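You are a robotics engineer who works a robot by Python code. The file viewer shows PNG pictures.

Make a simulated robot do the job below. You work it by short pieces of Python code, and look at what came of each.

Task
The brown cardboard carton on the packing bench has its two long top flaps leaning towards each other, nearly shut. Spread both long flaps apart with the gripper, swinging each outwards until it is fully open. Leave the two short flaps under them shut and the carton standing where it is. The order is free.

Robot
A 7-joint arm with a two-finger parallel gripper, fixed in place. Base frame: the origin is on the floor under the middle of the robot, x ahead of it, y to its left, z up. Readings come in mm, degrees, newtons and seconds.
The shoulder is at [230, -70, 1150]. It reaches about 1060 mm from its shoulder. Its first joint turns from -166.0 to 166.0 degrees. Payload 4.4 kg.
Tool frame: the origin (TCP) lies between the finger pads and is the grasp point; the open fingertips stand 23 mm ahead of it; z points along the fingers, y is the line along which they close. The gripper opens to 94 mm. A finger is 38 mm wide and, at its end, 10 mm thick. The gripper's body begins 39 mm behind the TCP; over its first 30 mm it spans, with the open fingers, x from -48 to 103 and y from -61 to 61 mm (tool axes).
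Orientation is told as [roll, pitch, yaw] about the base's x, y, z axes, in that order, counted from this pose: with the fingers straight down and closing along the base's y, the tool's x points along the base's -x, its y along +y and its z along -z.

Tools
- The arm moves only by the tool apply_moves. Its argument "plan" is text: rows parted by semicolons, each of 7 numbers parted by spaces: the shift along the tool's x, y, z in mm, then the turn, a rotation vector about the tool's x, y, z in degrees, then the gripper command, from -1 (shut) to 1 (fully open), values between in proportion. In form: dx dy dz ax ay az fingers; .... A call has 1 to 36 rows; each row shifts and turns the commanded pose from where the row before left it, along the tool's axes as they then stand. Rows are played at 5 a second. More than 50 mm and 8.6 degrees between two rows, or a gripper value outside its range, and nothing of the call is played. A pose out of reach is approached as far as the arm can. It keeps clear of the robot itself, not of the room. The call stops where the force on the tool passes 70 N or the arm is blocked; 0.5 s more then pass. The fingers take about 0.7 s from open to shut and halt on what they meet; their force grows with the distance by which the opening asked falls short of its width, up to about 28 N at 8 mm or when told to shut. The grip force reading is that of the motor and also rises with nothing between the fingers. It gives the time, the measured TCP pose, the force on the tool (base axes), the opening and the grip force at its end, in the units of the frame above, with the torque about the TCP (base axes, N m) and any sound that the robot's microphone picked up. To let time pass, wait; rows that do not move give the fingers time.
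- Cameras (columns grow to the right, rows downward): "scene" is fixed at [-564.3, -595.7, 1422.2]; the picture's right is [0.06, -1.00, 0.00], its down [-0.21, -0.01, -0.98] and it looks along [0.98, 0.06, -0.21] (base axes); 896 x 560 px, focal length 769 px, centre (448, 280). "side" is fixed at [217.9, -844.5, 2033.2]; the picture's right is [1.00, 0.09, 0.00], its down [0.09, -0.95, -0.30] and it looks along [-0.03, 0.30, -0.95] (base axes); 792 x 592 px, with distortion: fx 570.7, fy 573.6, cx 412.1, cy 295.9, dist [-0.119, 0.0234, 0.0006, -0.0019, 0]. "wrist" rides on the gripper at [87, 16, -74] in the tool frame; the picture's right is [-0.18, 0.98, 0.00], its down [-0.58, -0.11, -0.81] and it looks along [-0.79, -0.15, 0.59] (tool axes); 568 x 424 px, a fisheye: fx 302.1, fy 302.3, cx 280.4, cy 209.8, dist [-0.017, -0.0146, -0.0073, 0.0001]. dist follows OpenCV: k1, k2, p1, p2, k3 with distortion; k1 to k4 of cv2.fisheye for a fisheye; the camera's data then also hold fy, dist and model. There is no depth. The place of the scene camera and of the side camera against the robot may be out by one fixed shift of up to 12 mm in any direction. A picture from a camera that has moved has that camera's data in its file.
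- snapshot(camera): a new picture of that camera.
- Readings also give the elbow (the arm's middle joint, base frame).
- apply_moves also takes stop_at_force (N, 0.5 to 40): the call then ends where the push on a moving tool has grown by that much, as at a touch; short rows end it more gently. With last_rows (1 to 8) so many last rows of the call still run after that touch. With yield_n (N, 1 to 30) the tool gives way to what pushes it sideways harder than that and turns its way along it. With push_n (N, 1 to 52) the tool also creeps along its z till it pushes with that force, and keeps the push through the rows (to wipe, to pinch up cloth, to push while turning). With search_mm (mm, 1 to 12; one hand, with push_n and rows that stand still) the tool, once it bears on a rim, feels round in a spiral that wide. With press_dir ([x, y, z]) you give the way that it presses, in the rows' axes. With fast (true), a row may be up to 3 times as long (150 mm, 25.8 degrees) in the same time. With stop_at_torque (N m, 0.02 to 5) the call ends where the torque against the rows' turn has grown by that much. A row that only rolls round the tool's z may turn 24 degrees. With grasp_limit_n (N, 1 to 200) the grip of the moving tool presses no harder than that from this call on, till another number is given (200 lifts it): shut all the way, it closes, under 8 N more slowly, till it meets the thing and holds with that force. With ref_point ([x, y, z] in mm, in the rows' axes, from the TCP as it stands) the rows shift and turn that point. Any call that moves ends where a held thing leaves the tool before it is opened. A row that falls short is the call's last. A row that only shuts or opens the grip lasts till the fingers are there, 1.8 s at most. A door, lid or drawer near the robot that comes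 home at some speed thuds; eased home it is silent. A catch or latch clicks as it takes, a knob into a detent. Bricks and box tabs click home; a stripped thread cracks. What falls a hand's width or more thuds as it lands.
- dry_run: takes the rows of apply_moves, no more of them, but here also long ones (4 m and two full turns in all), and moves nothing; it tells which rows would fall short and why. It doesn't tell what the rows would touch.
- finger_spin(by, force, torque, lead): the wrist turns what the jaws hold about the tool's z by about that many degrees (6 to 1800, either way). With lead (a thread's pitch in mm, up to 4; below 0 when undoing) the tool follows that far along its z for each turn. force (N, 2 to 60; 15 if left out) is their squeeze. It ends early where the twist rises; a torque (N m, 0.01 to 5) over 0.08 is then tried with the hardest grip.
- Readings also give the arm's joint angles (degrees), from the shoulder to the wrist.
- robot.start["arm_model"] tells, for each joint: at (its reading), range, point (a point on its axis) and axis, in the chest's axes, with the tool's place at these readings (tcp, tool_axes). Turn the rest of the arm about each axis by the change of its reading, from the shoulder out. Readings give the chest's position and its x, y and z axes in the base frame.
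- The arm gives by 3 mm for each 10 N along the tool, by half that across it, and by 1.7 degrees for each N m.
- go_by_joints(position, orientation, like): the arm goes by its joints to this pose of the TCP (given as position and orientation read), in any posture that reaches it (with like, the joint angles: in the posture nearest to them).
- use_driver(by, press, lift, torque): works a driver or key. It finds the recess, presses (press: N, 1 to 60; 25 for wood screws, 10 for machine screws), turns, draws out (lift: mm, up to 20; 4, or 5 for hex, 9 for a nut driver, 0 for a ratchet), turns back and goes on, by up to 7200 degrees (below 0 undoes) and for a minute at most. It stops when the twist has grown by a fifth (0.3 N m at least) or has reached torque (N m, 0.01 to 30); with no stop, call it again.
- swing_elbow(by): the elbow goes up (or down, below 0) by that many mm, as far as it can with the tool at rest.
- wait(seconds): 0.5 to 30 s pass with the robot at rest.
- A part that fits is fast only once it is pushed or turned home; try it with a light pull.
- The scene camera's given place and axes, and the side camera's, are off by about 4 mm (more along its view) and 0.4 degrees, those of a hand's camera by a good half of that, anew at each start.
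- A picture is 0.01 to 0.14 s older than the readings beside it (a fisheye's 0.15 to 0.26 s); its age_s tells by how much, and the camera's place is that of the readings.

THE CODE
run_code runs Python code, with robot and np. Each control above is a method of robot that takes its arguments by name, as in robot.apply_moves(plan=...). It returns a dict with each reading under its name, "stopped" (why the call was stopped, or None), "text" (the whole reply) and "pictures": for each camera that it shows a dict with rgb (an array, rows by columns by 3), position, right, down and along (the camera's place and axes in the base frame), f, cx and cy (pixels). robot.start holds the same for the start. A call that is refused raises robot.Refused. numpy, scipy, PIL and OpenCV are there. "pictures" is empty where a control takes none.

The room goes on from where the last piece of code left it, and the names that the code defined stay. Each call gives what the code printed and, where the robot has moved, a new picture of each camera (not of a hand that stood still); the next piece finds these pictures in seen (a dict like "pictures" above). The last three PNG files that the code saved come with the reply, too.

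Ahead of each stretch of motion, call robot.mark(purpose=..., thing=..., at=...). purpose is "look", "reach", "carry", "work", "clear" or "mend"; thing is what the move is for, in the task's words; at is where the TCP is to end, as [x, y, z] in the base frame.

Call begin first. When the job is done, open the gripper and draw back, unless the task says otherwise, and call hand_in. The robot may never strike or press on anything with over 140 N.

Request:
begin()

```text
The code runs in /workdir/runs/start0.
time: 0.0
position: [321.0, -343.0, 1346.1]
orientation: [0.0, -0.1, 0.1]
contact_force: [-0.9, 0.5, -0.3]
torque: [0.04, 0.02, -0.03]
grip_width: 94.1
finger_force: 0.1
joint angles: [61.2, -20.6, -7.4, 126.9, -2.7, 73.5, -67.4]
elbow: [165.4, 37.3, 1603.2]
chest position: [230.1, 0.1, 1150.8]
chest axes: [[1.0, -0.0002, -0.0008], [0.0002, 1.0, 0.0004], [0.0008, -0.0004, 1.0]]
at 0 s; pictures: scene, wrist, side
```

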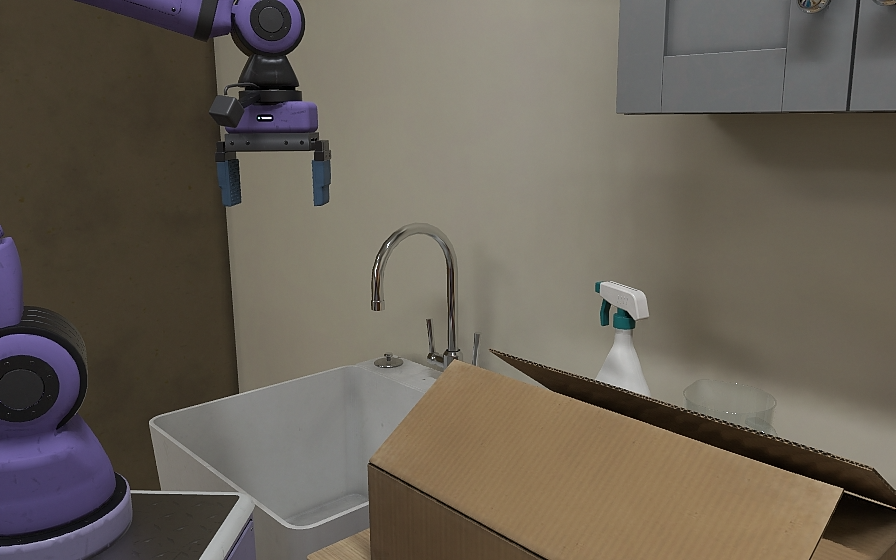

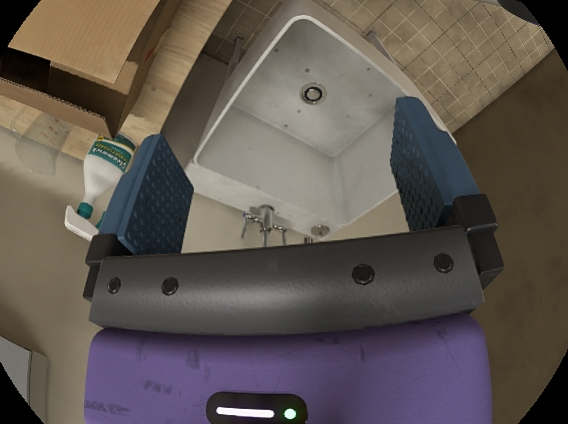

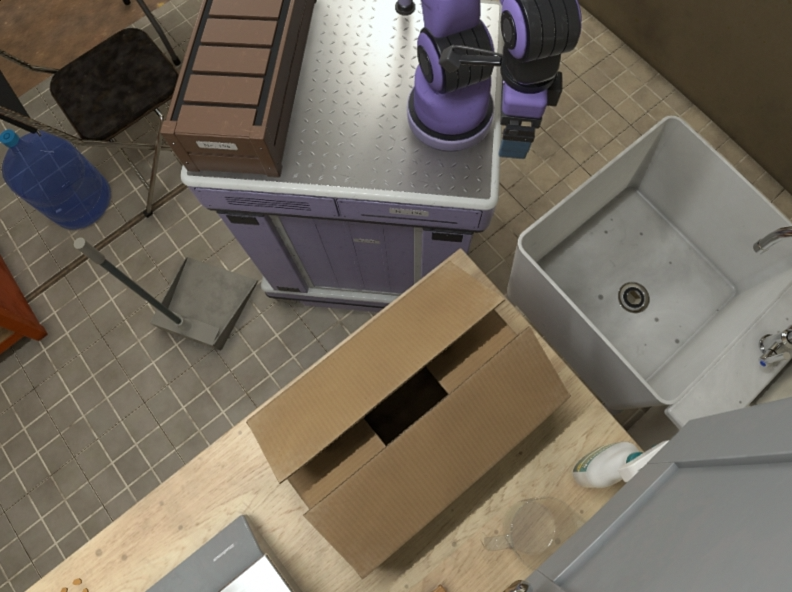

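```python
import numpy as np, cv2
from PIL import Image
S=robot.start
for k,v in S.items():
    if k!='pictures': print(k,v)
for k,p in S['pictures'].items():
    print(k,{a:b for a,b in p.items() if a!='rgb'})
def crop(p,box,sc,name):
    im=Image.fromarray(p['rgb']).crop(box)
    im=im.resize((im.width*sc,im.height*sc),Image.BICUBIC); im.save(name)
crop(S['pictures']['scene'],(340,320,896,560),3,'a.png')
crop(S['pictures']['side'],(230,230,680,592),3,'b.png')
crop(S['pictures']['wrist'],(0,0,284,250),4,'c.png')
```

```text
stopped None
text time: 0.0
position: [321.0, -343.0, 1346.1]
orientation: [0.0, -0.1, 0.1]
contact_force: [-0.9, 0.5, -0.3]
torque: [0.04, 0.02, -0.03]
grip_width: 94.1
finger_force: 0.1
joint angles: [61.2, -20.6, -7.4, 126.9, -2.7, 73.5, -67.4]
elbow: [165.4, 37.3, 1603.2]
chest position: [230.1, 0.1, 1150.8]
chest axes: [[1.0, -0.0002, -0.0008], [0.0002, 1.0, 0.0004], [0.0008, -0.0004, 1.0]]
time 0.0
position [321.0, -343.0, 1346.1]
orientation [0.0, -0.1, 0.1]
contact_force [-0.9, 0.5, -0.3]
torque [0.04, 0.02, -0.03]
grip_width 94.1
finger_force 0.1
joint angles [61.2, -20.6, -7.4, 126.9, -2.7, 73.5, -67.4]
elbow [165.4, 37.3, 1603.2]
chest position [230.1, 0.1, 1150.8]
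chest axes [[1.0, -0.0002, -0.0008], [0.0002, 1.0, 0.0004], [0.0008, -0.0004, 1.0]]
arm_model {'at': [61.17, -20.56, -7.43, 126.89, -2.71, 73.53, -67.35], 'range': [[-164.0, 164.0], [-84.0, 118.0], [-147.0, 147.0], [2.0, 147.0], [-164.0, 164.0], [-115.0, 115.0], [-172.0, 172.0]], 'point': [[-0.8, -69.6, -159.5], [-0.9, -69.6, 0.5], [-24.7, -26.5, 131.5], [-66.2, 37.4, 451.7], [-14.6, -91.4, 454.3], [89.2, -340.4, 374.7], [89.3, -340.4, 304.7]], 'axis': [[0.0008, -0.0004, -1.0], [0.876, 0.4822, 0.0005], [-0.1701, 0.3079, 0.9361], [0.9271, 0.3721, 0.046], [0.3693, -0.8851, -0.283], [0.923, 0.3849, 0.0007], [0.0008, -0.0002, -1.0]], 'slides': [False, False, False, False, False, False, False], 'tcp': [89.4, -340.4, 197.7], 'tool_axes': [[-1.0, 0.0002, -0.0008], [0.0002, 1.0, -0.0002], [0.0008, -0.0002, -1.0]]}
scene {'position': array([-564.3, -595.7, 1422.2]), 'right': array([ 0.0602, -0.9982,  0.    ]), 'down': array([-0.213 , -0.0128, -0.977 ]), 'along': array([ 0.9752,  0.0588, -0.2133]), 'f': 769.3, 'cx': 448.0, 'cy': 280.0, 'age_s': 0.039}
wrist {'position': array([ 234.9, -326.4, 1420.5]), 'right': array([0.1851, 0.9827, 0.0018]), 'down': array([ 0.5827, -0.1113,  0.8051]), 'along': array([ 0.7914, -0.148 , -0.5932]), 'f': 302.1, 'cx': 280.4, 'cy': 209.8, 'fy': 302.3, 'dist': array([-0.017 , -0.0146, -0.0073,  0.0001]), 'model': 'fisheye', 'age_s': 0.24}
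side {'position': array([ 217.9, -844.5, 2033.2]), 'right': array([0.9955, 0.0947, 0.    ]), 'down': array([ 0.0903, -0.949 , -0.302 ]), 'along': array([-0.0286,  0.3006, -0.9533]), 'f': 570.7, 'cx': 412.1, 'cy': 295.9, 'fy': 573.6, 'dist': array([-0.119 ,  0.0234,  0.0006, -0.0019,  0.    ]), 'model': 'radial', 'age_s': 0.043}
at 0 s; pictures: a.png, b.png, c.png
```

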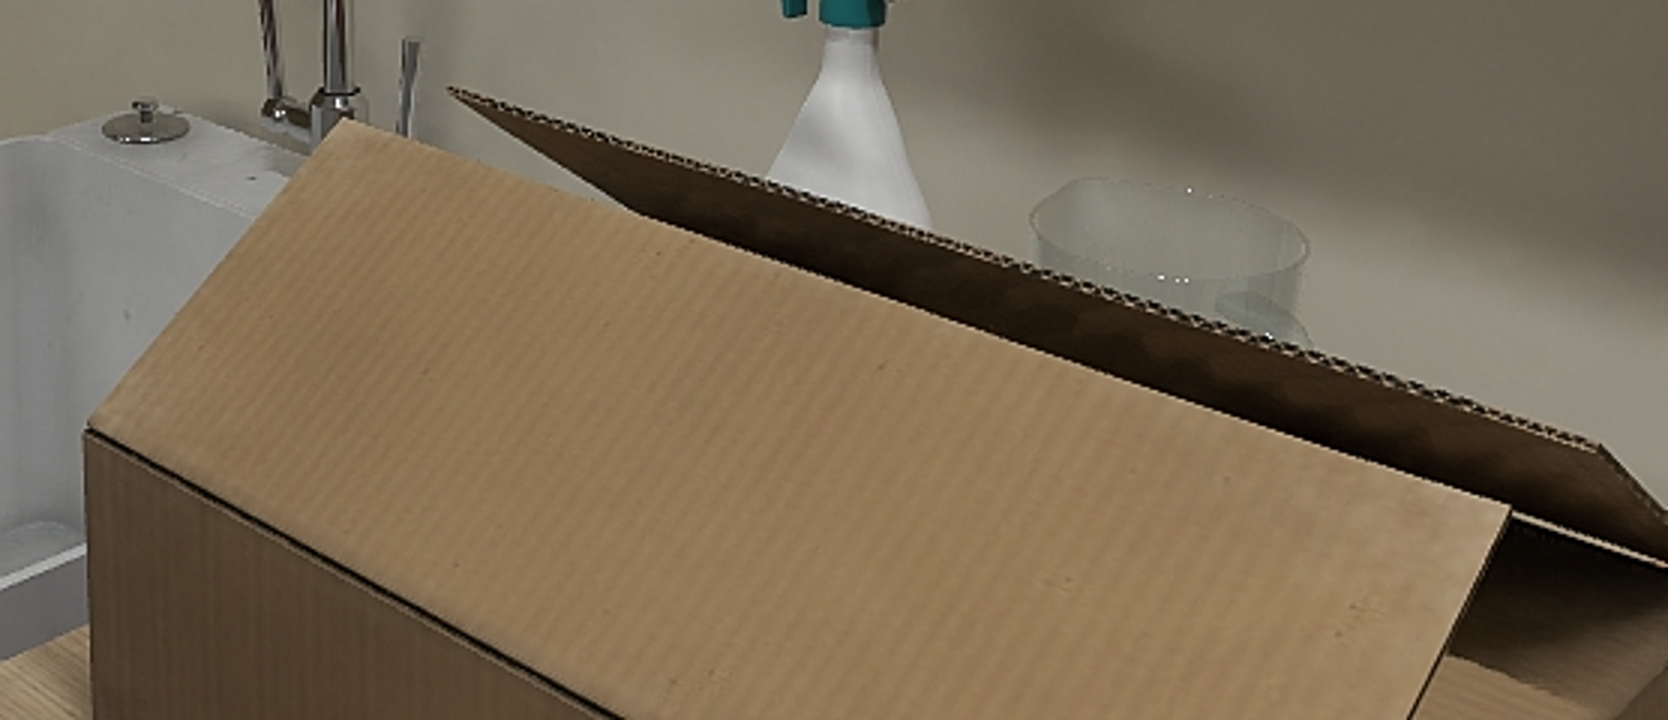

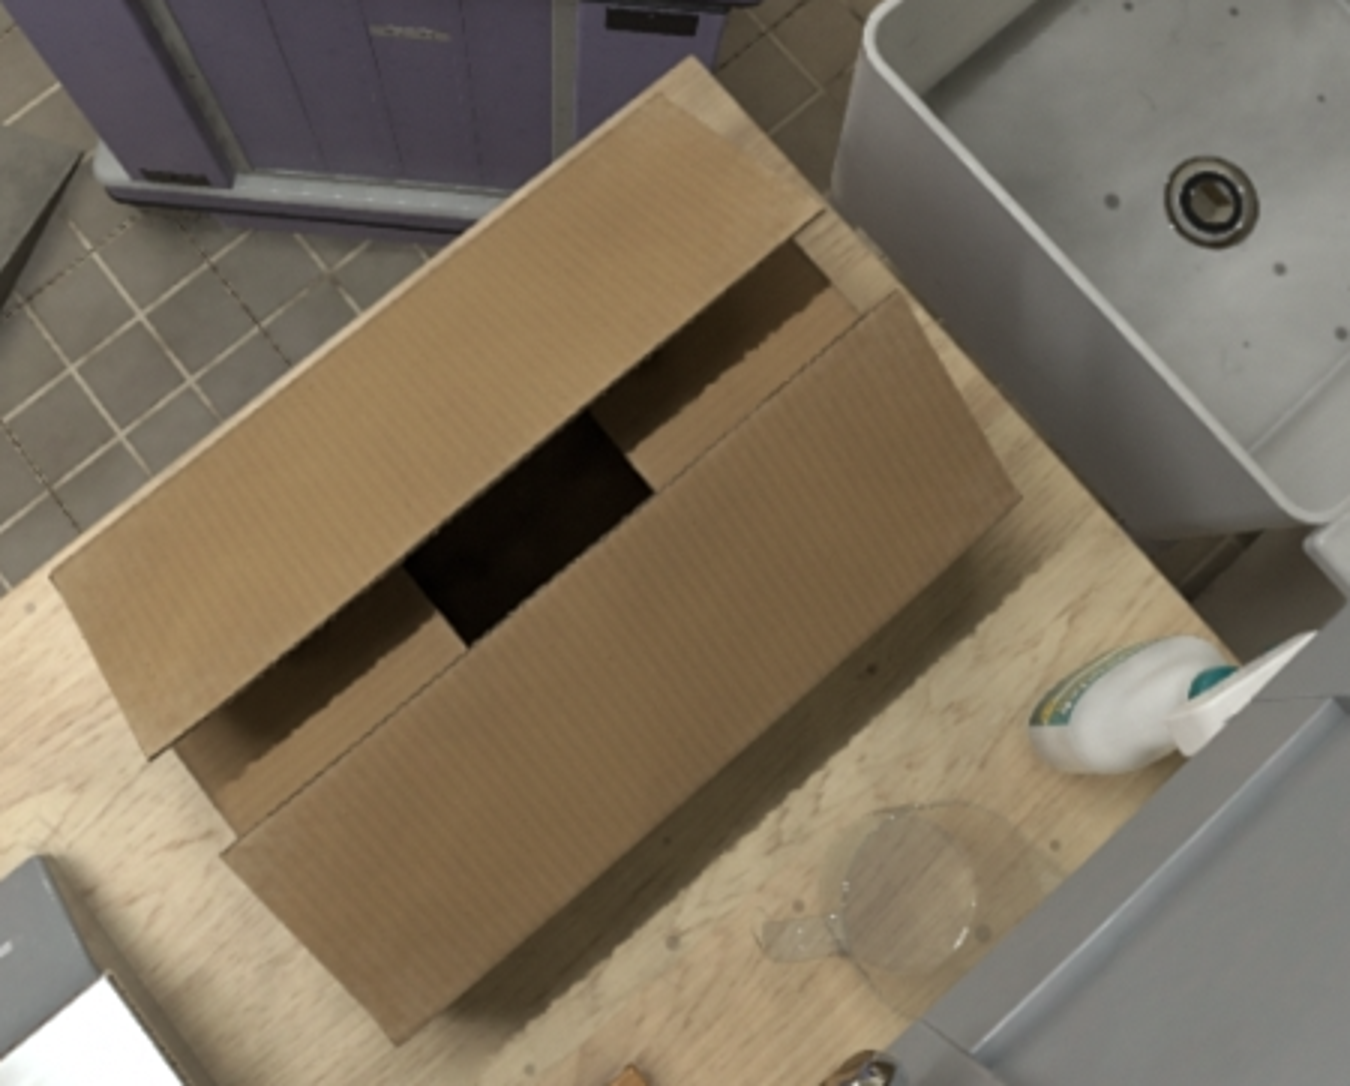

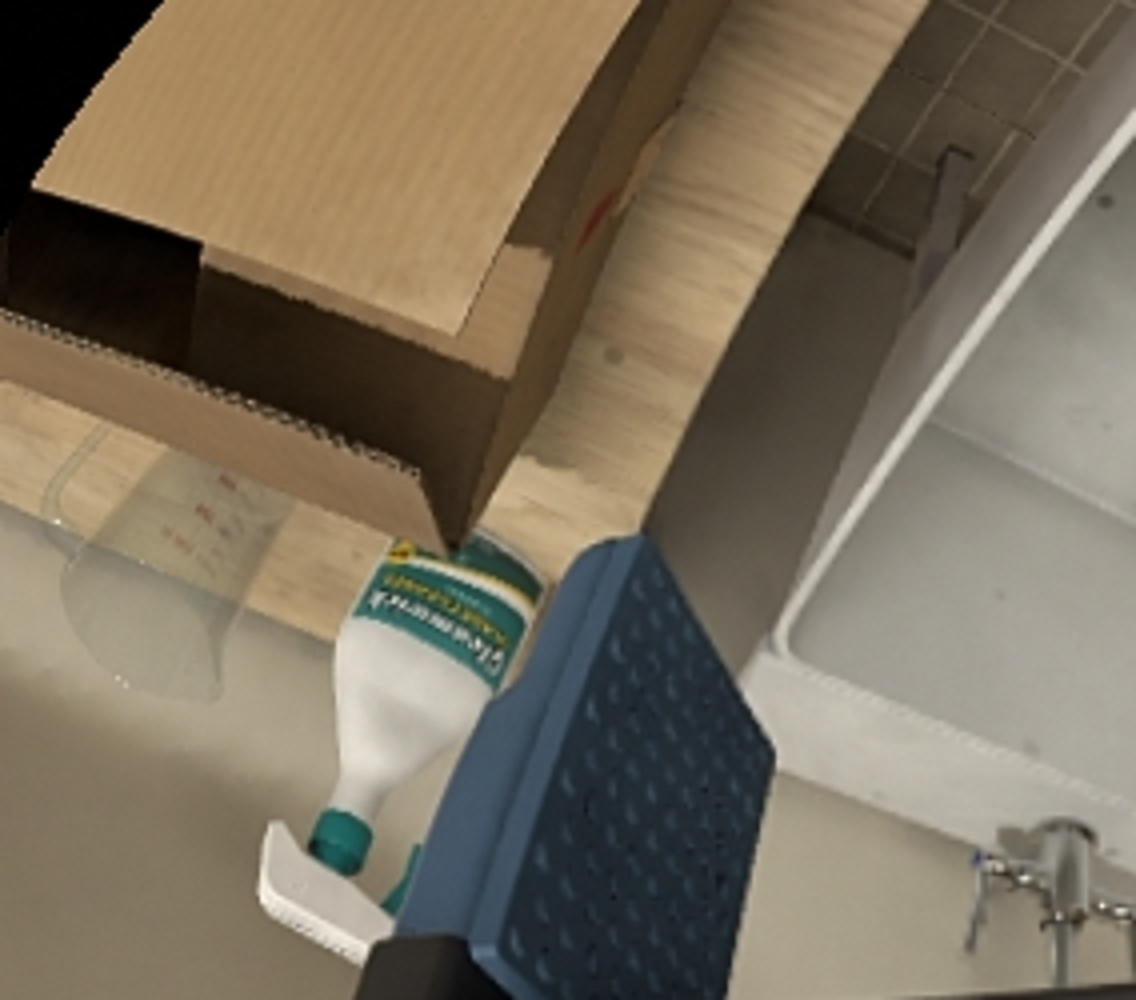

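```python
def Kof(p): return np.array([[p['f'],0,p['cx']],[0,p.get('fy',p['f']),p['cy']],[0,0,1.]])
def Rof(p): return np.array([p['right'],p['down'],p['along']])
def ray(p,uv):
    K=Kof(p); pt=np.array([[uv]],float)
    m=p.get('model')
    if m=='fisheye': n=cv2.fisheye.undistortPoints(pt,K,np.array(p['dist']))[0,0]
    elif m=='radial': n=cv2.undistortPointsIter(pt,K,np.array(p['dist']),None,None,(3,100,1e-9))[0,0] if hasattr(cv2,'undistortPointsIter') else cv2.undistortPoints(pt,K,np.array(p['dist']))[0,0]
    else: n=np.array([(uv[0]-p['cx'])/p['f'],(uv[1]-p['cy'])/p['f']])
    d=Rof(p).T@np.array([n[0],n[1],1]); return np.array(p['position'],float),d/np.linalg.norm(d)
def proj(p,X):
    X=np.atleast_2d(np.array(X,float)); c=(X-np.array(p['position']))@Rof(p).T
    K=Kof(p); m=p.get('model')
    if m=='fisheye': return cv2.fisheye.projectPoints(c[None],np.zeros(3),np.zeros(3),K,np.array(p['dist']))[0][0]
    d=np.array(p['dist']) if m=='radial' else np.zeros(5)
    return cv2.projectPoints(c,np.zeros(3),np.zeros(3),K,d)[0][:,0]
def tri(obs):
    A=np.zeros((3,3));b=np.zeros(3);rs=[]
    for p,uv in obs:
        o,d=ray(p,uv);M=np.eye(3)-np.outer(d,d);A+=M;b+=M@o;rs.append((o,M))
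    X=np.linalg.solve(A,b)
    return X,[round(float(np.linalg.norm(M@(X-o))),1) for o,M in rs]
def onz(p,uv,z):
    o,d=ray(p,uv);return o+d*(z-o[2])/d[2]
P0=S['pictures'];sc,sd,wr=P0['scene'],P0['side'],P0['wrist']
a=lambda x,y:(sc,(340+x/3-.33,320+y/3-.33)); b=lambda x,y:(sd,(230+x/3-.33,230+y/3-.33)); c=lambda x,y:(wr,(x/4-.37,y/4-.37))
np.set_printoptions(precision=1,suppress=True)
pts={'Ah1':[a(88,425),b(660,90)],'At1':[a(343,120),b(825,210),c(457,335)],'At2':[a(1510,508),b(150,760)],
'Bt1':[a(448,89),b(898,290),c(418,472)],'Bt2':[a(1600,445),b(221,853)],'Bh1':[b(1021,495),c(452,555)],
'jugrim':[a(1170,228),b(905,895)],'cab':[(sc,(617,113)),(sd,(691,418))],
'bottle neck':[(sc,(624,322)),b(1215,690),c(340,842)], 'bottle back':[(sc,(648,319)),b(1185,752),c(275,823)]}
X={}
for k,o in pts.items():
    X[k],e=tri(o);print(k,X[k],e)
for k in ['At1','Bt1']: print(k,tri(pts[k][:2]))
z=X['Ah1'][2]
for k,o in {'Ah2':b(50,573),'Bh2':b(397,1045),'Bh1':b(1021,495),'Ah1':b(660,90),'s1':b(590,410),'s2':b(652,490),'s3':b(405,567),'s4':b(468,645)}.items(): print(k,onz(*o,z))
```

```text
Ah1 [ 251.5 -452.9 1029.3] [2.5, 2.5]
At1 [ 345.1 -548.9 1122.4] [0.6, 0.7, 0.7]
At2 [  17.4 -876.1 1128.5] [0.0, 0.0]
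Bt1 [ 387.2 -591.6 1123.2] [0.3, 1.1, 1.2]
Bt2 [  59.4 -918.1 1127.4] [0.9, 0.9]
Bh1 [ 482.1 -684.1 1031.2] [1.4, 1.4]
jugrim [ 419.9 -910.5 1054.9] [0.1, 0.1]
cab [ 516.1 -760.6 1420.9] [0.2, 0.2]
bottle neck [ 569.9 -792.5 1113.4] [1.0, 0.8, 0.9]
bottle back [ 548.8 -824.4 1119.8] [3.7, 2.1, 5.2]
At1 (array([ 345.9, -548.6, 1121.9]), [0.4, 0.4])
Bt1 (array([ 388.3, -591.4, 1122.9]), [0.1, 0.1])
Ah2 [ -79.1 -782.1 1029.3]
Bh2 [  152.2 -1015.5  1029.3]
Bh1 [ 484.  -683.2 1029.3]
Ah1 [ 251.6 -450.2 1029.3]
s1 [ 225.4 -655.7 1029.3]
s2 [ 265.8 -699.4 1029.3]
s3 [ 126.9 -757.3 1029.3]
s4 [ 168.  -797.7 1029.3]
at 0 s; pictures: none, as the robot has not moved
```

```python
def avg(cam,n=5):
    ps=[robot.snapshot(camera=cam)['pictures'][cam] for _ in range(n)]
    p=dict(ps[-1]);p['rgb']=np.mean([q['rgb'] for q in ps],0).astype(np.uint8);return p
sd0=avg('side');sc0=avg('scene');wr0=avg('wrist')
crop(sd0,(470,410,700,592),6,'a.png')
crop(sc0,(560,260,800,460),5,'b.png')
im=Image.new('RGB',(1500,1100))
im.paste(Image.fromarray(sc0['rgb']).crop((190,0,350,220)).resize((800,1100),Image.BICUBIC),(0,0))
im.paste(Image.fromarray(sd0['rgb']).crop((480,0,596,180)).resize((696,1080),Image.BICUBIC),(800,0));im.save('c.png')
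```

```text
at 0 s; pictures: a.png, b.png, c.png
```

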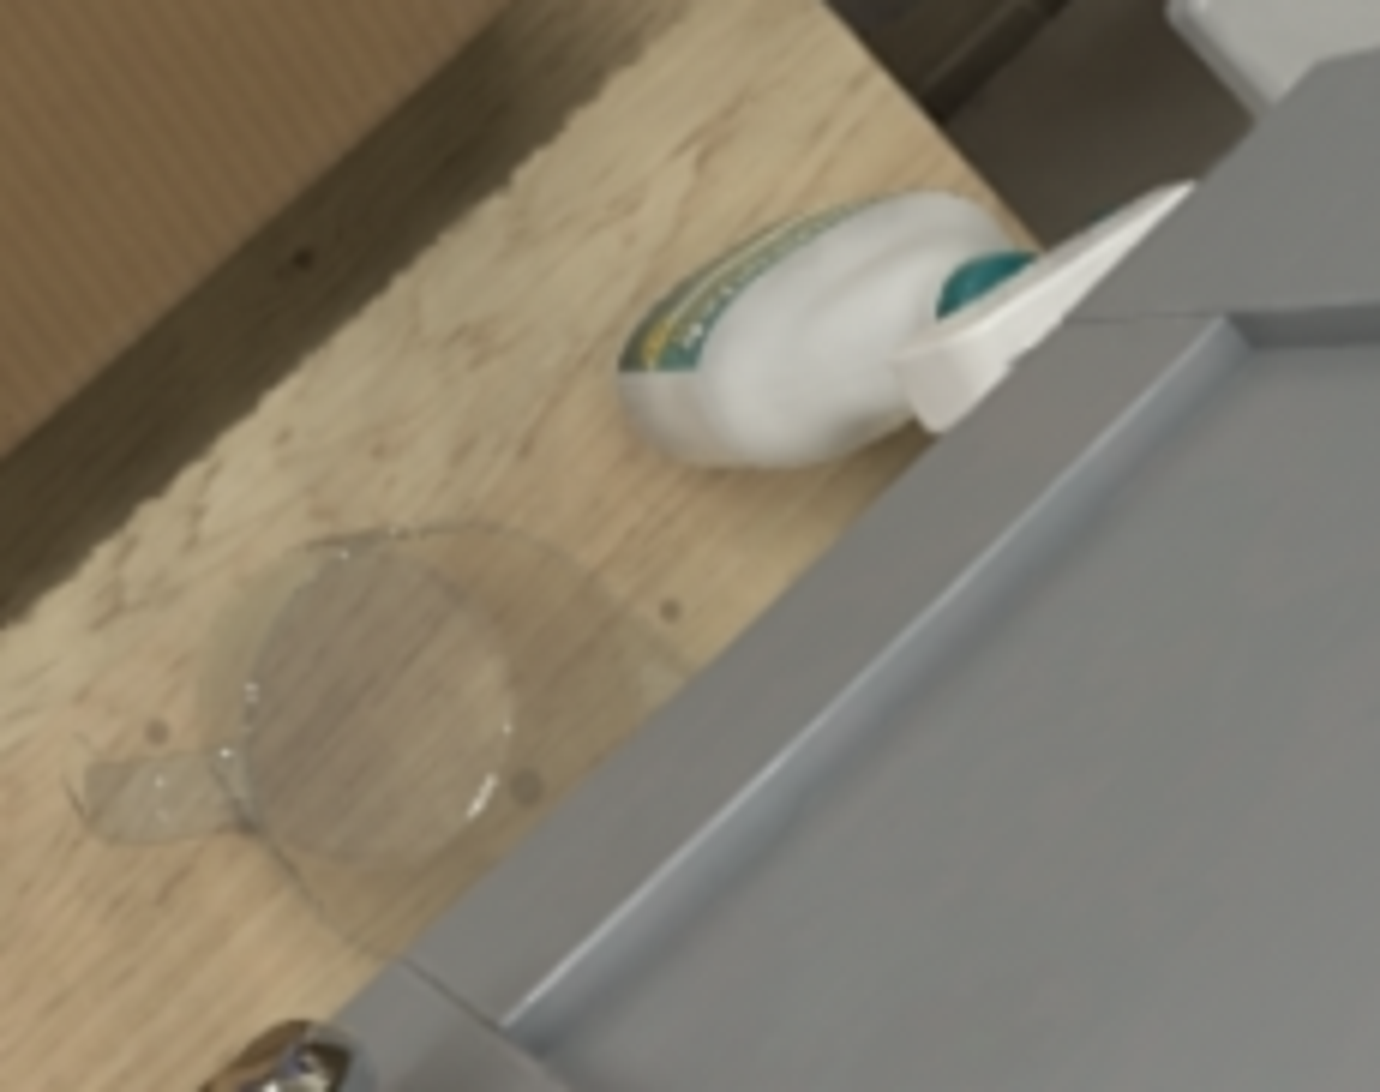

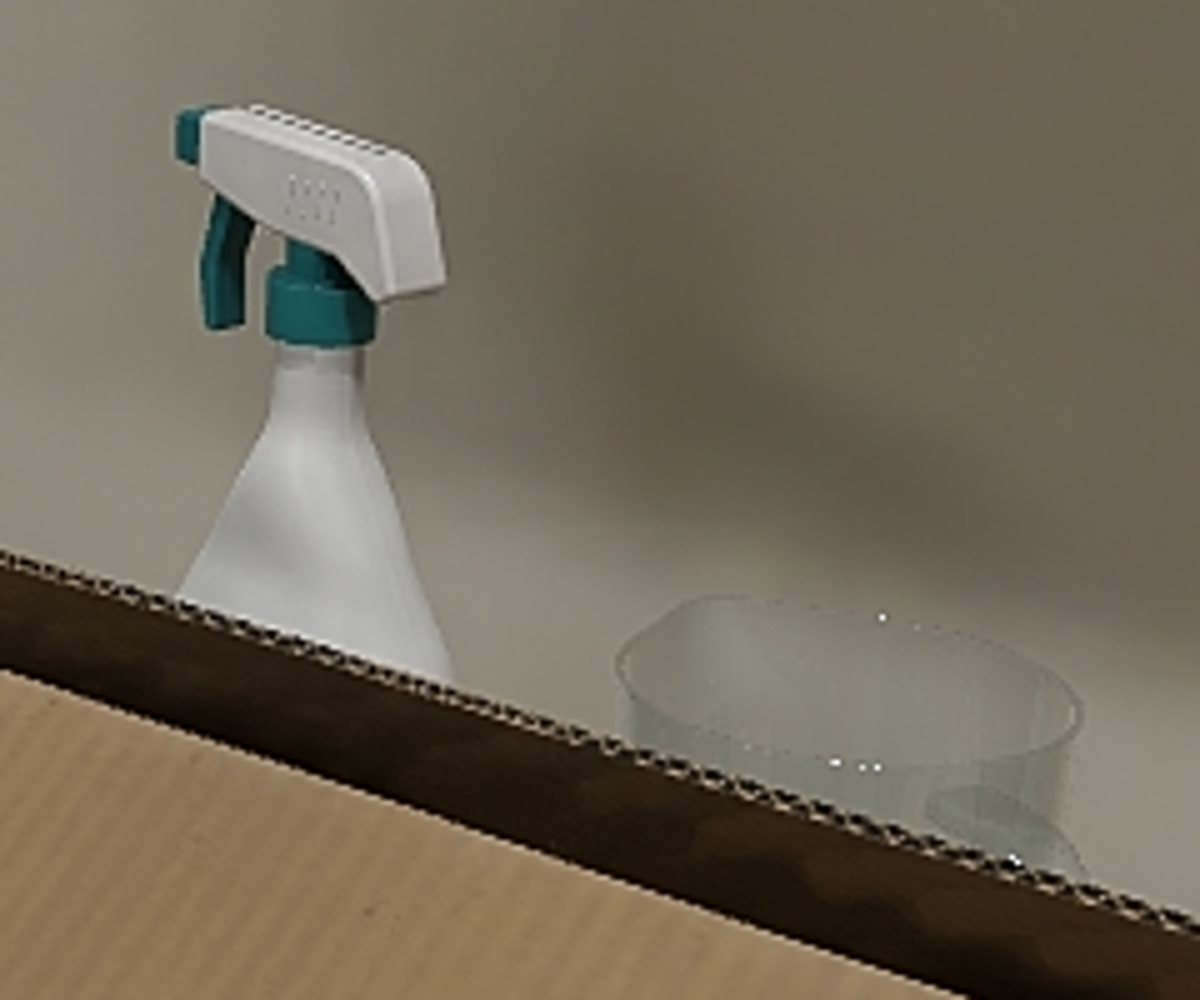

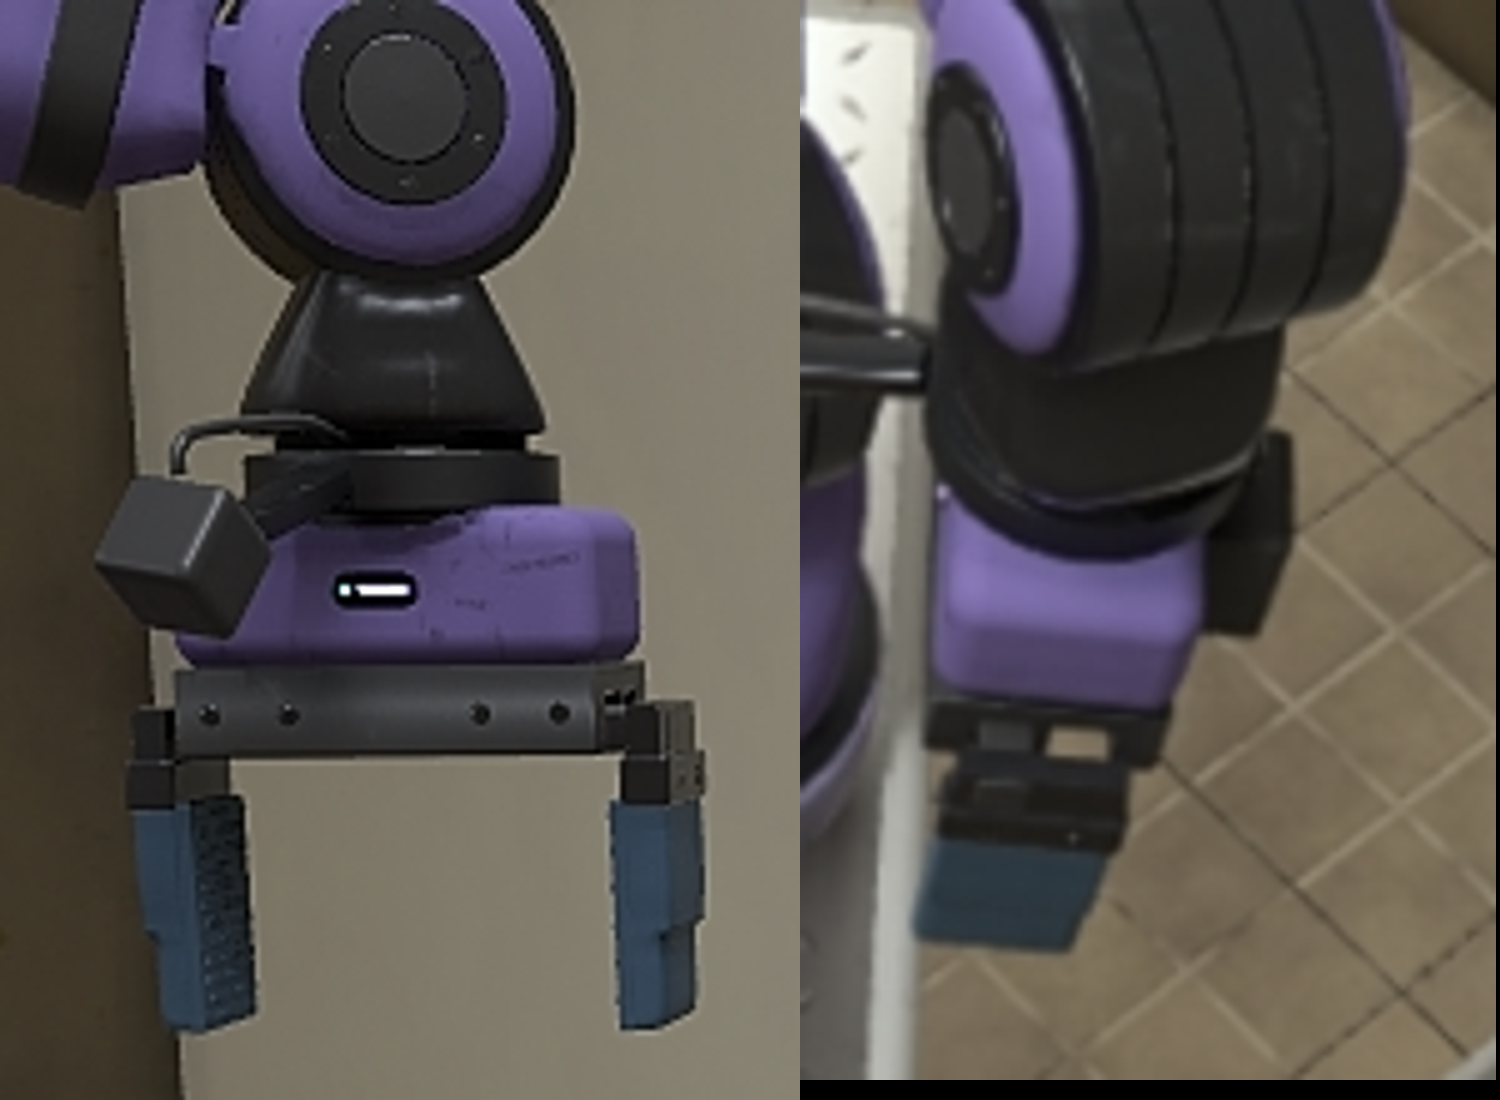

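```python
from scipy.optimize import least_squares
from scipy.spatial.transform import Rotation as Ro
def model(q):
    cx,cy,z,yaw,Lh,Wh,Lf,tA,tB=q
    u=np.array([np.cos(np.radians(yaw)),np.sin(np.radians(yaw)),0]);v=np.array([u[1],-u[0],0]);C=np.array([cx,cy,z]);Z=np.array([0,0,1.])
    o={}
    for n,s,t in(('A',-1,tA),('B',1,tB)):
        for e,su in(('1',1),('2',-1)):
            h=C+su*Lh*u+s*Wh*v;o[n+'h'+e]=h
            o[n+'t'+e]=h+Lf*(-s*v*np.cos(np.radians(t))+Z*np.sin(np.radians(t)))
    return o
ob={k:pts[k] for k in['Ah1','At1','At2','Bt1','Bt2','Bh1']};ob['Ah2']=[b(50,573)];ob['Bh2']=[b(397,1045)]
def res(q):
    m=model(q);return np.concatenate([proj(p,m[k])[0]-uv for k,o in ob.items() for p,uv in o])
r=least_squares(res,[202,-733,1030,45,232,164,163,35,35]);Q=r.x;print(Q,np.abs(r.fun).max())
C=Q[:3].copy();U=np.array([np.cos(np.radians(Q[3])),np.sin(np.radians(Q[3])),0]);V=np.array([U[1],-U[0],0]);Z=np.array([0,0,1.]);Lh,Wh,Lf=Q[4:7]
loc=lambda X:np.array([(X-C)@U,(X-C)@V,(X-C)@Z])
a2=lambda x,y:(sc,(560+x/5-.4,260+y/5-.4)); b2=lambda x,y:(sd,(470+x/6-.42,410+y/6-.42))
for k,o in {'head back low':[a2(383,302),b2(893,362),c(275,823)],'head front top':[a2(203,115),b2(1170,187)],'collar':[a2(320,300),b2(1000,312),c(340,842)],'jug':[a2(850,690),b2(450,745)],'cab':pts['cab'],'bench corner':[(sc,(307,556)),b(692,56)],'knob':[(sc,(814,-2)),b2(290,1090)]}.items():
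    Xk,e=tri(o);l=loc(Xk);print(k,Xk,e,'loc',l,'r',np.hypot(l[1]-Wh,l[2]).round(),'ang',np.degrees(np.arctan2(l[2],Wh-l[1])).round())
# fingertip check
T=np.array(S['position'])
for d in([-19,-57,-23],[19,-57,-23],[-19,-47,-23],[-19,47,-23]):
    print(d,(proj(sc,T+d)[0]-[190,0]+.4)*5,(proj(sd,T+d)[0]-[480,0]+.42)*6+[800,0])
```

```text
[ 202.1 -733.8 1030.6   45.1  231.4  163.6  164.1   35.6   35.4] 2.7281979044432205
head back low [ 538.1 -808.  1124.7] [2.7, 2.1, 1.5] loc [184.3 290.5  94.1] r 158.0 ang 143.0
head front top [ 596.9 -761.3 1166.7] [2.3, 2.3] loc [258.9 299.2 136.1] r 192.0 ang 135.0
collar [ 571.5 -793.6 1114.8] [1.4, 1.1, 1.3] loc [218.1 304.   84.2] r 164.0 ang 149.0
jug [ 444.9 -918.7 1042.8] [0.2, 0.2] loc [ 40.2 302.5  12.2] r 139.0 ang 175.0
cab [ 516.1 -760.6 1420.9] [0.2, 0.2] loc [202.4 241.4 390.3] r 398.0 ang 101.0
bench corner [ 277.4 -368.9  888.5] [2.1, 2.1] loc [ 311.8 -204.1 -142.1] r 394.0 ang -21.0
knob [ 311.5 -928.2 1539.4] [0.5, 0.5] loc [-60.6 214.6 508.8] r 511.0 ang 96.0
[-19, -57, -23] [ 664.3 1006.6] [921.9 936.5]
[19, -57, -23] [699.3 988.5] [1079.9  951.5]
[-19, -47, -23] [ 621.  1006.3] [923.5 900.4]
[-19, 47, -23] [ 216.7 1003.5] [937.2 577.3]
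at 0 s; pictures: none, as the robot has not moved
```

```python
from scipy.spatial.transform import Slerp
R0=np.diag([-1.,1,-1])
def pose(r): return np.array(r['position'],float),Ro.from_euler('xyz',r['orientation'],degrees=True).as_matrix()@R0
def rows(start,path):
    p,R=start;out=[]
    for q,Rq,g in path:
        d=R.T@(q-p);w=Ro.from_matrix(R.T@Rq).as_rotvec(degrees=True)
        out.append(' '.join('%.2f'%x for x in [*d,*w,g]));p,R=q,Rq
    return '; '.join(out)
def Rhand(side,phi):
    s=side*V;bk=-np.cos(np.radians(phi))*s+np.sin(np.radians(phi))*Z
    z=-bk;x=-U;return np.column_stack([x,np.cross(z,x),z])
DZ=2.
def tip(side,s,z,phi,u=0):
    R=Rhand(side,phi);P=C+u*U+side*V*(Wh+s)+Z*(z+DZ);return P-23*R[:,2],R,-1
def pol(side,r,ang,phi,u=0): return tip(side,-r*np.cos(np.radians(ang)),r*np.sin(np.radians(ang)),phi,u)
def bez(ctrl,Ra,Rb,n,g=-1,rot=(0,1)):
    from math import comb
    sl=Slerp([0,1],Ro.from_matrix([Ra,Rb]));k=len(ctrl)-1;out=[]
    for i in range(1,n+1):
        t=i/n;t=.35*t+.65*(3*t*t-2*t**3)
        p=sum(comb(k,j)*t**j*(1-t)**(k-j)*np.array(cc) for j,cc in enumerate(ctrl))
        out.append((p,sl(np.clip((t-rot[0])/(rot[1]-rot[0]),0,1)).as_matrix(),g))
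    return out
cur=pose(S)
inA=tip(-1,-148,57,70)
preA=(inA[0]-75*inA[1][:,2],inA[1],-1)
path1=bez([cur[0],preA[0]+Z*110,preA[0]],cur[1],preA[1],16,rot=(0,.9))
arcA=[pol(-1,np.interp(t,[23,64],[146,133]),t,70) for t in np.arange(24,180,10)]
print(preA[0],inA[0])
print(robot.dry_run(plan=rows(cur,path1+[inA]+arcA))['text'])
print(rows(cur,path1))
```

```text
[ 214.8 -746.4 1181.7] [ 196.6 -728.3 1111.2]
every row is in reach
6.15 -23.19 3.21 -0.62 0.26 -1.44 -1.00; 9.43 -32.37 4.54 -0.90 0.38 -2.10 -1.00; 12.75 -38.65 5.54 -1.14 0.48 -2.67 -1.00; 15.93 -41.97 6.29 -1.34 0.56 -3.14 -1.00; 18.68 -42.52 6.90 -1.50 0.63 -3.52 -1.00; 20.67 -40.69 7.48 -1.62 0.68 -3.80 -1.00; 21.60 -37.00 8.13 -1.70 0.71 -3.99 -1.00; 21.30 -32.08 8.87 -1.74 0.73 -4.08 -1.00; 19.77 -26.60 9.66 -1.74 0.73 -4.08 -1.00; 17.17 -21.12 10.41 -1.70 0.71 -3.99 -1.00; 13.84 -16.12 10.96 -1.62 0.68 -3.80 -1.00; 10.21 -11.88 11.15 -1.50 0.63 -3.52 -1.00; 6.71 -8.50 10.83 -1.34 0.56 -3.14 -1.00; 3.75 -5.94 9.87 -0.54 0.23 -1.27 -1.00; 1.55 -3.96 8.26 0.00 0.00 0.00 -1.00; 0.31 -2.35 5.93 0.00 0.00 0.00 -1.00
at 0 s; pictures: scene, wrist, side
```

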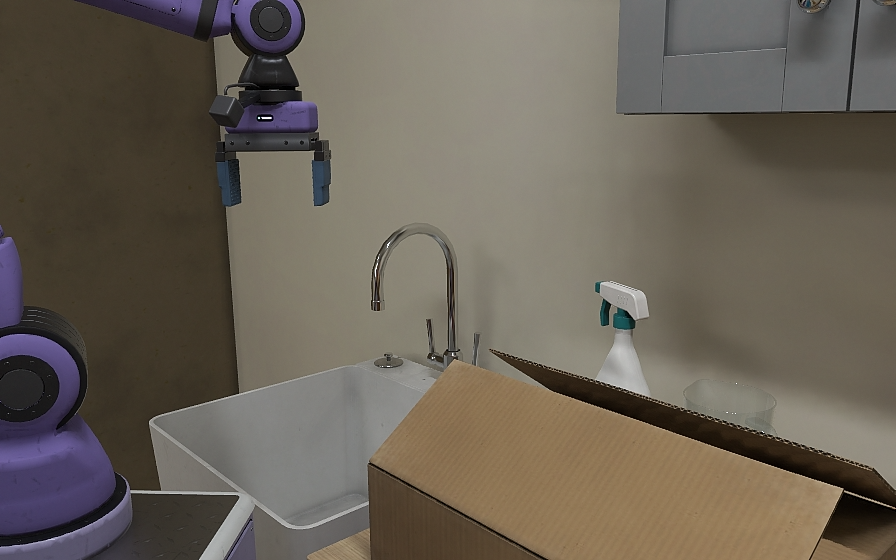

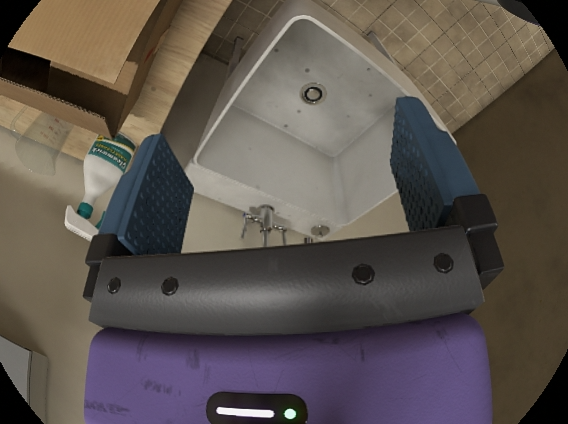

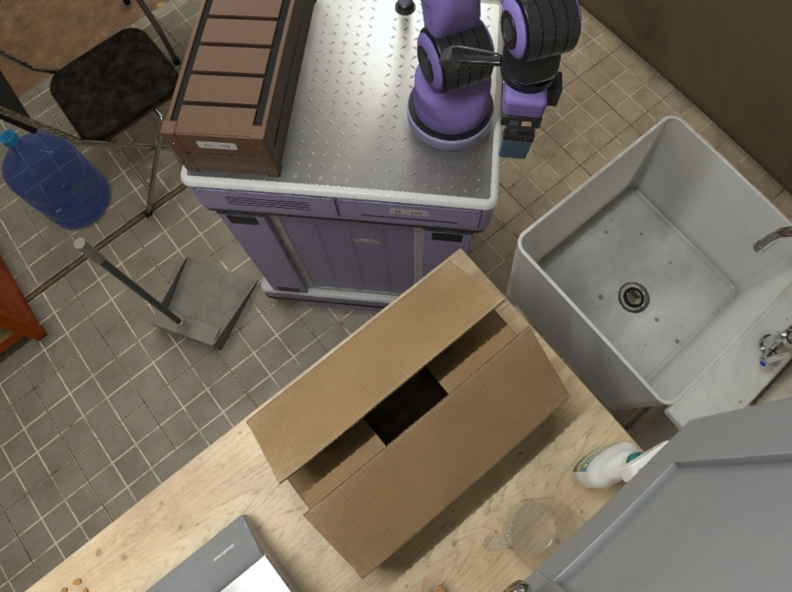

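```python
def go(path,**k):
    global cur,last
    last=robot.apply_moves(plan=rows(cur,path),**k);cur=pose(last)
    print(last['text']);print('stopped',last['stopped'],'tip loc',loc(cur[0]+23*cur[1][:,2]),'err',cur[0]-path[-1][0]);return last
robot.mark(purpose='reach',thing='near long flap of the carton',at=[float(x) for x in inA[0]])
r=go(path1)
```

```text
time: 4.2
position: [213.0, -744.9, 1184.1]
orientation: [20.1, 0.2, 45.1]
contact_force: [-0.7, 0.5, 1.1]
torque: [0.02, -0.01, 0.03]
grip_width: 0.0
finger_force: 21.2
joint angles: [78.0, 39.4, -16.7, 76.5, -4.2, 79.0, -135.9]
elbow: [288.7, -392.5, 1485.8]
joints allow a turn about the tool's z of: [350.0, -50.0]
chest position: [231.7, -1.8, 1149.4]
chest axes: [[1.0, 0.0, -0.0008], [0.0, 1.0, 0.0013], [0.0008, -0.0013, 1.0]]
stopped None tip loc [ -0.3   7.6 131.9] err [-1.8  1.5  2.4]
at 4 s; pictures: scene, wrist, side
```

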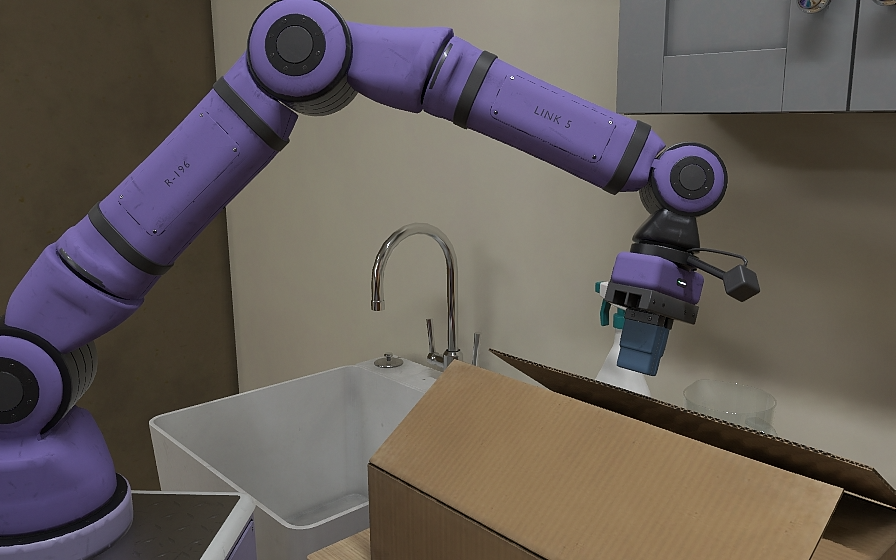

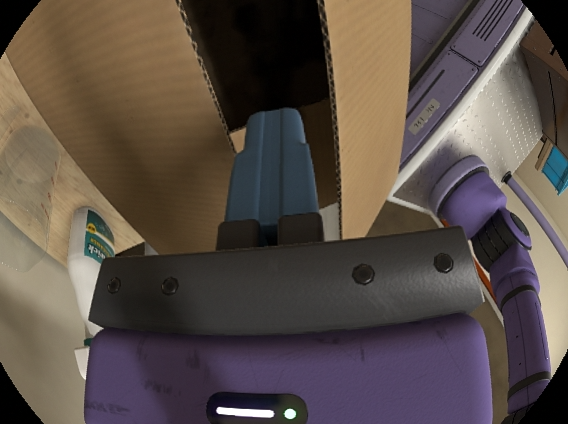

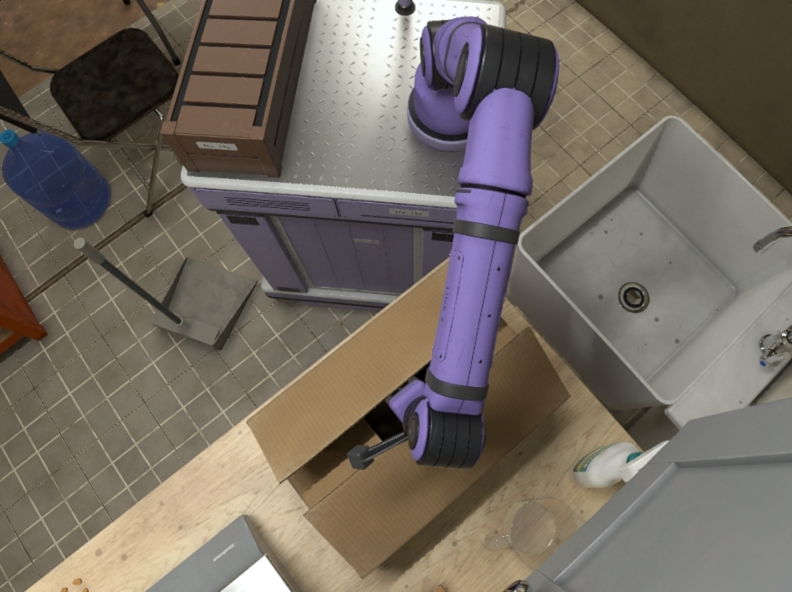

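```python
def flap_outline(side,t):
    h=C+side*Wh*V;e=Lf*(-side*V*np.cos(np.radians(t))+Z*np.sin(np.radians(t)))
    cs=[h-Lh*U,h-Lh*U+e,h+Lh*U+e,h+Lh*U,h-Lh*U]
    return np.concatenate([np.linspace(cs[i],cs[i+1],40) for i in range(4)])
def overlay(p,fl,name,k=2):
    im=cv2.resize(p['rgb'],None,fx=k,fy=k,interpolation=cv2.INTER_CUBIC).copy()
    cols=[(255,0,0),(0,255,0),(0,255,255),(255,255,0),(255,0,255)]
    for i,(s,t) in enumerate(fl):
        o=flap_outline(s,t);o=o[(o-p['position'])@p['along']>10]
        for x,y in (proj(p,o)+.5)*k-.5: cv2.circle(im,(int(round(x)),int(round(y))),1,cols[i%5],-1)
    Image.fromarray(im).save(name)
wr1=robot.snapshot(camera='wrist')['pictures']['wrist']
overlay(wr1,[(-1,35.6),(1,35.4)],'a.png')
```

```text
at 4 s; pictures: a.png
```

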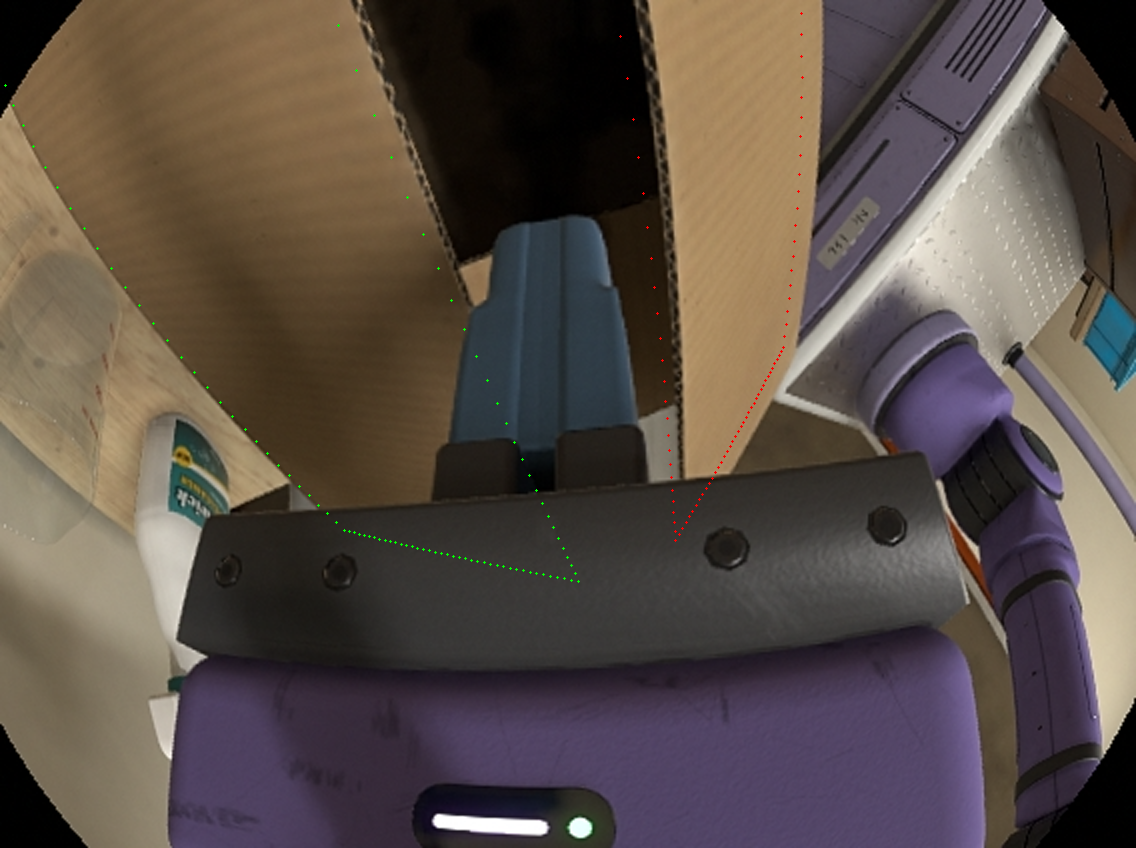

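```python
def line(a,b,n):
    sl=Slerp([0,1],Ro.from_matrix([a[1],b[1]]))
    return [(a[0]+(b[0]-a[0])*i/n,sl(i/n).as_matrix(),-1) for i in range(1,n+1)]
DZ=4.
inA=tip(-1,-144,56,70)
r=go(line(cur,inA,5))
arc=[pol(-1,np.interp(t,[23,64],[144,133]),t,70) for t in np.arange(24,85,6)]
robot.mark(purpose='work',thing='near long flap of the carton',at=[float(x) for x in arc[-1][0]])
r=go(arc,stop_at_force=7)
```

```text
time: 5.7
position: [194.2, -725.8, 1111.8]
orientation: [20.0, 0.1, 44.9]
contact_force: [0.4, 0.3, 0.1]
torque: [0.01, 0.01, 0.02]
grip_width: 0.0
finger_force: 20.9
joint angles: [79.1, 41.1, -16.3, 84.4, -4.4, 69.3, -135.7]
elbow: [280.0, -402.0, 1471.5]
joints allow a turn about the tool's z of: [360.0, -70.0]
chest position: [231.8, -1.8, 1149.4]
chest axes: [[1.0, 0.0, -0.0008], [0.0, 1.0, 0.0014], [0.0008, -0.0014, 1.0]]
stopped None tip loc [  0.1 -19.2  59.6] err [ 0.4 -0.3 -0.4]
time: 13.1
position: [101.9, -633.7, 1186.8]
orientation: [20.0, -0.1, 45.3]
contact_force: [0.4, 0.0, -0.6]
torque: [0.0, -0.01, -0.01]
grip_width: 0.0
finger_force: 21.4
joint angles: [83.9, 27.4, -19.2, 97.5, -8.5, 67.8, -143.2]
elbow: [243.2, -320.4, 1546.2]
joints allow a turn about the tool's z of: [360.0, -40.0]
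chest position: [231.7, -1.6, 1149.4]
chest axes: [[1.0, 0.0, -0.0007], [0.0, 1.0, 0.0012], [0.0007, -0.0012, 1.0]]
stopped None tip loc [   0.3 -149.6  134.6] err [ 0.3  0.1 -1.7]
at 13 s; pictures: scene, wrist, side
```

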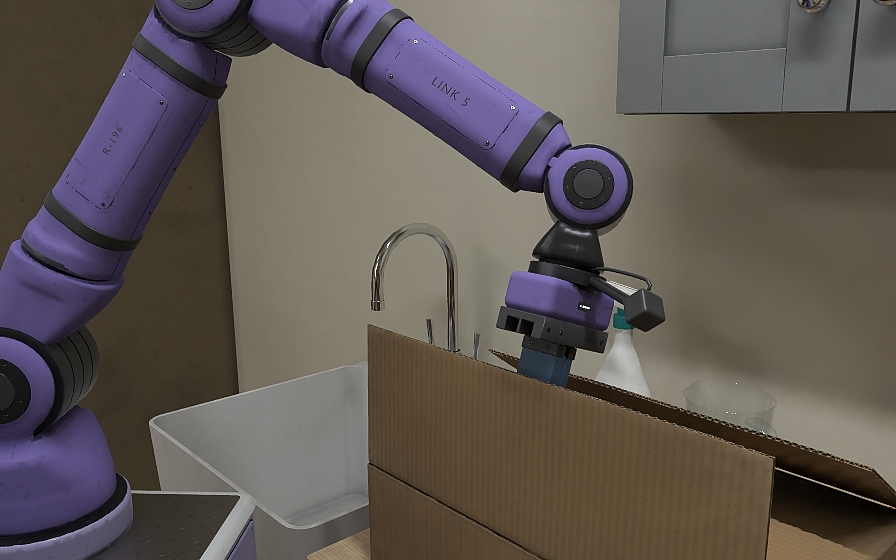

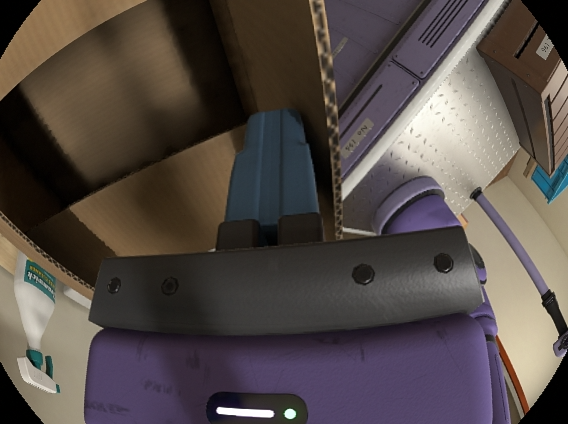

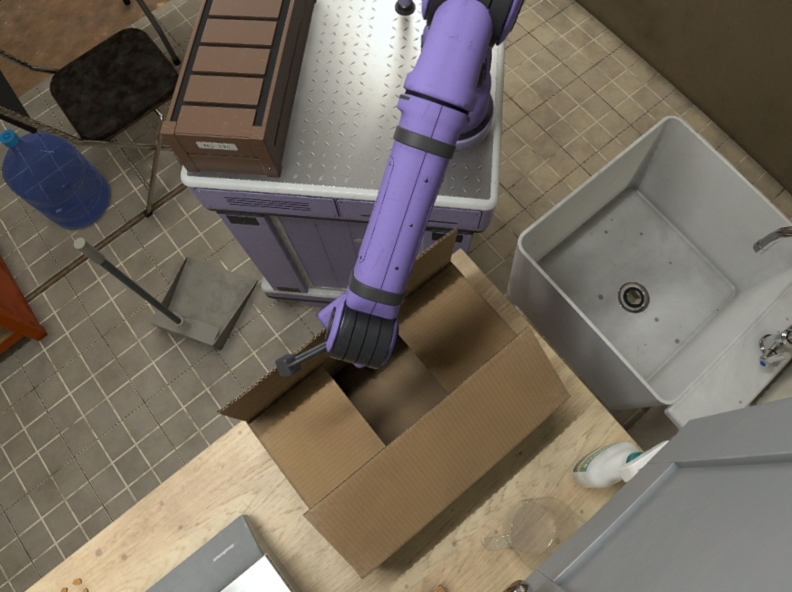

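```python
phi=lambda t:float(np.interp(t,[84,175],[70,90]))
arc=[pol(-1,133,t,phi(t)) for t in np.arange(90,133,6)]
robot.mark(purpose='work',thing='near long flap of the carton',at=[float(x) for x in arc[-1][0]])
r=go(arc,stop_at_force=2.5)
overlay(robot.snapshot(camera='side')['pictures']['side'],[(-1,136),(1,35.4)],'a.png')
```

```text
time: 18.2
position: [23.0, -554.7, 1158.2]
orientation: [9.5, -0.5, 45.3]
contact_force: [0.1, 0.1, 0.5]
torque: [0.0, -0.05, 0.01]
grip_width: 0.0
finger_force: 21.2
joint angles: [94.6, 21.0, -19.1, 111.1, -2.4, 52.9, -156.6]
elbow: [199.9, -271.6, 1572.3]
joints allow a turn about the tool's z of: [360.0, -20.0]
chest position: [231.5, -1.4, 1149.5]
chest axes: [[1.0, 0.0, -0.0006], [0.0, 1.0, 0.001], [0.0006, -0.001, 1.0]]
stopped None tip loc [   0.8 -257.1  104.9] err [-2.7  3.6  2.1]
at 18 s; pictures: scene, wrist, side, a.png
```

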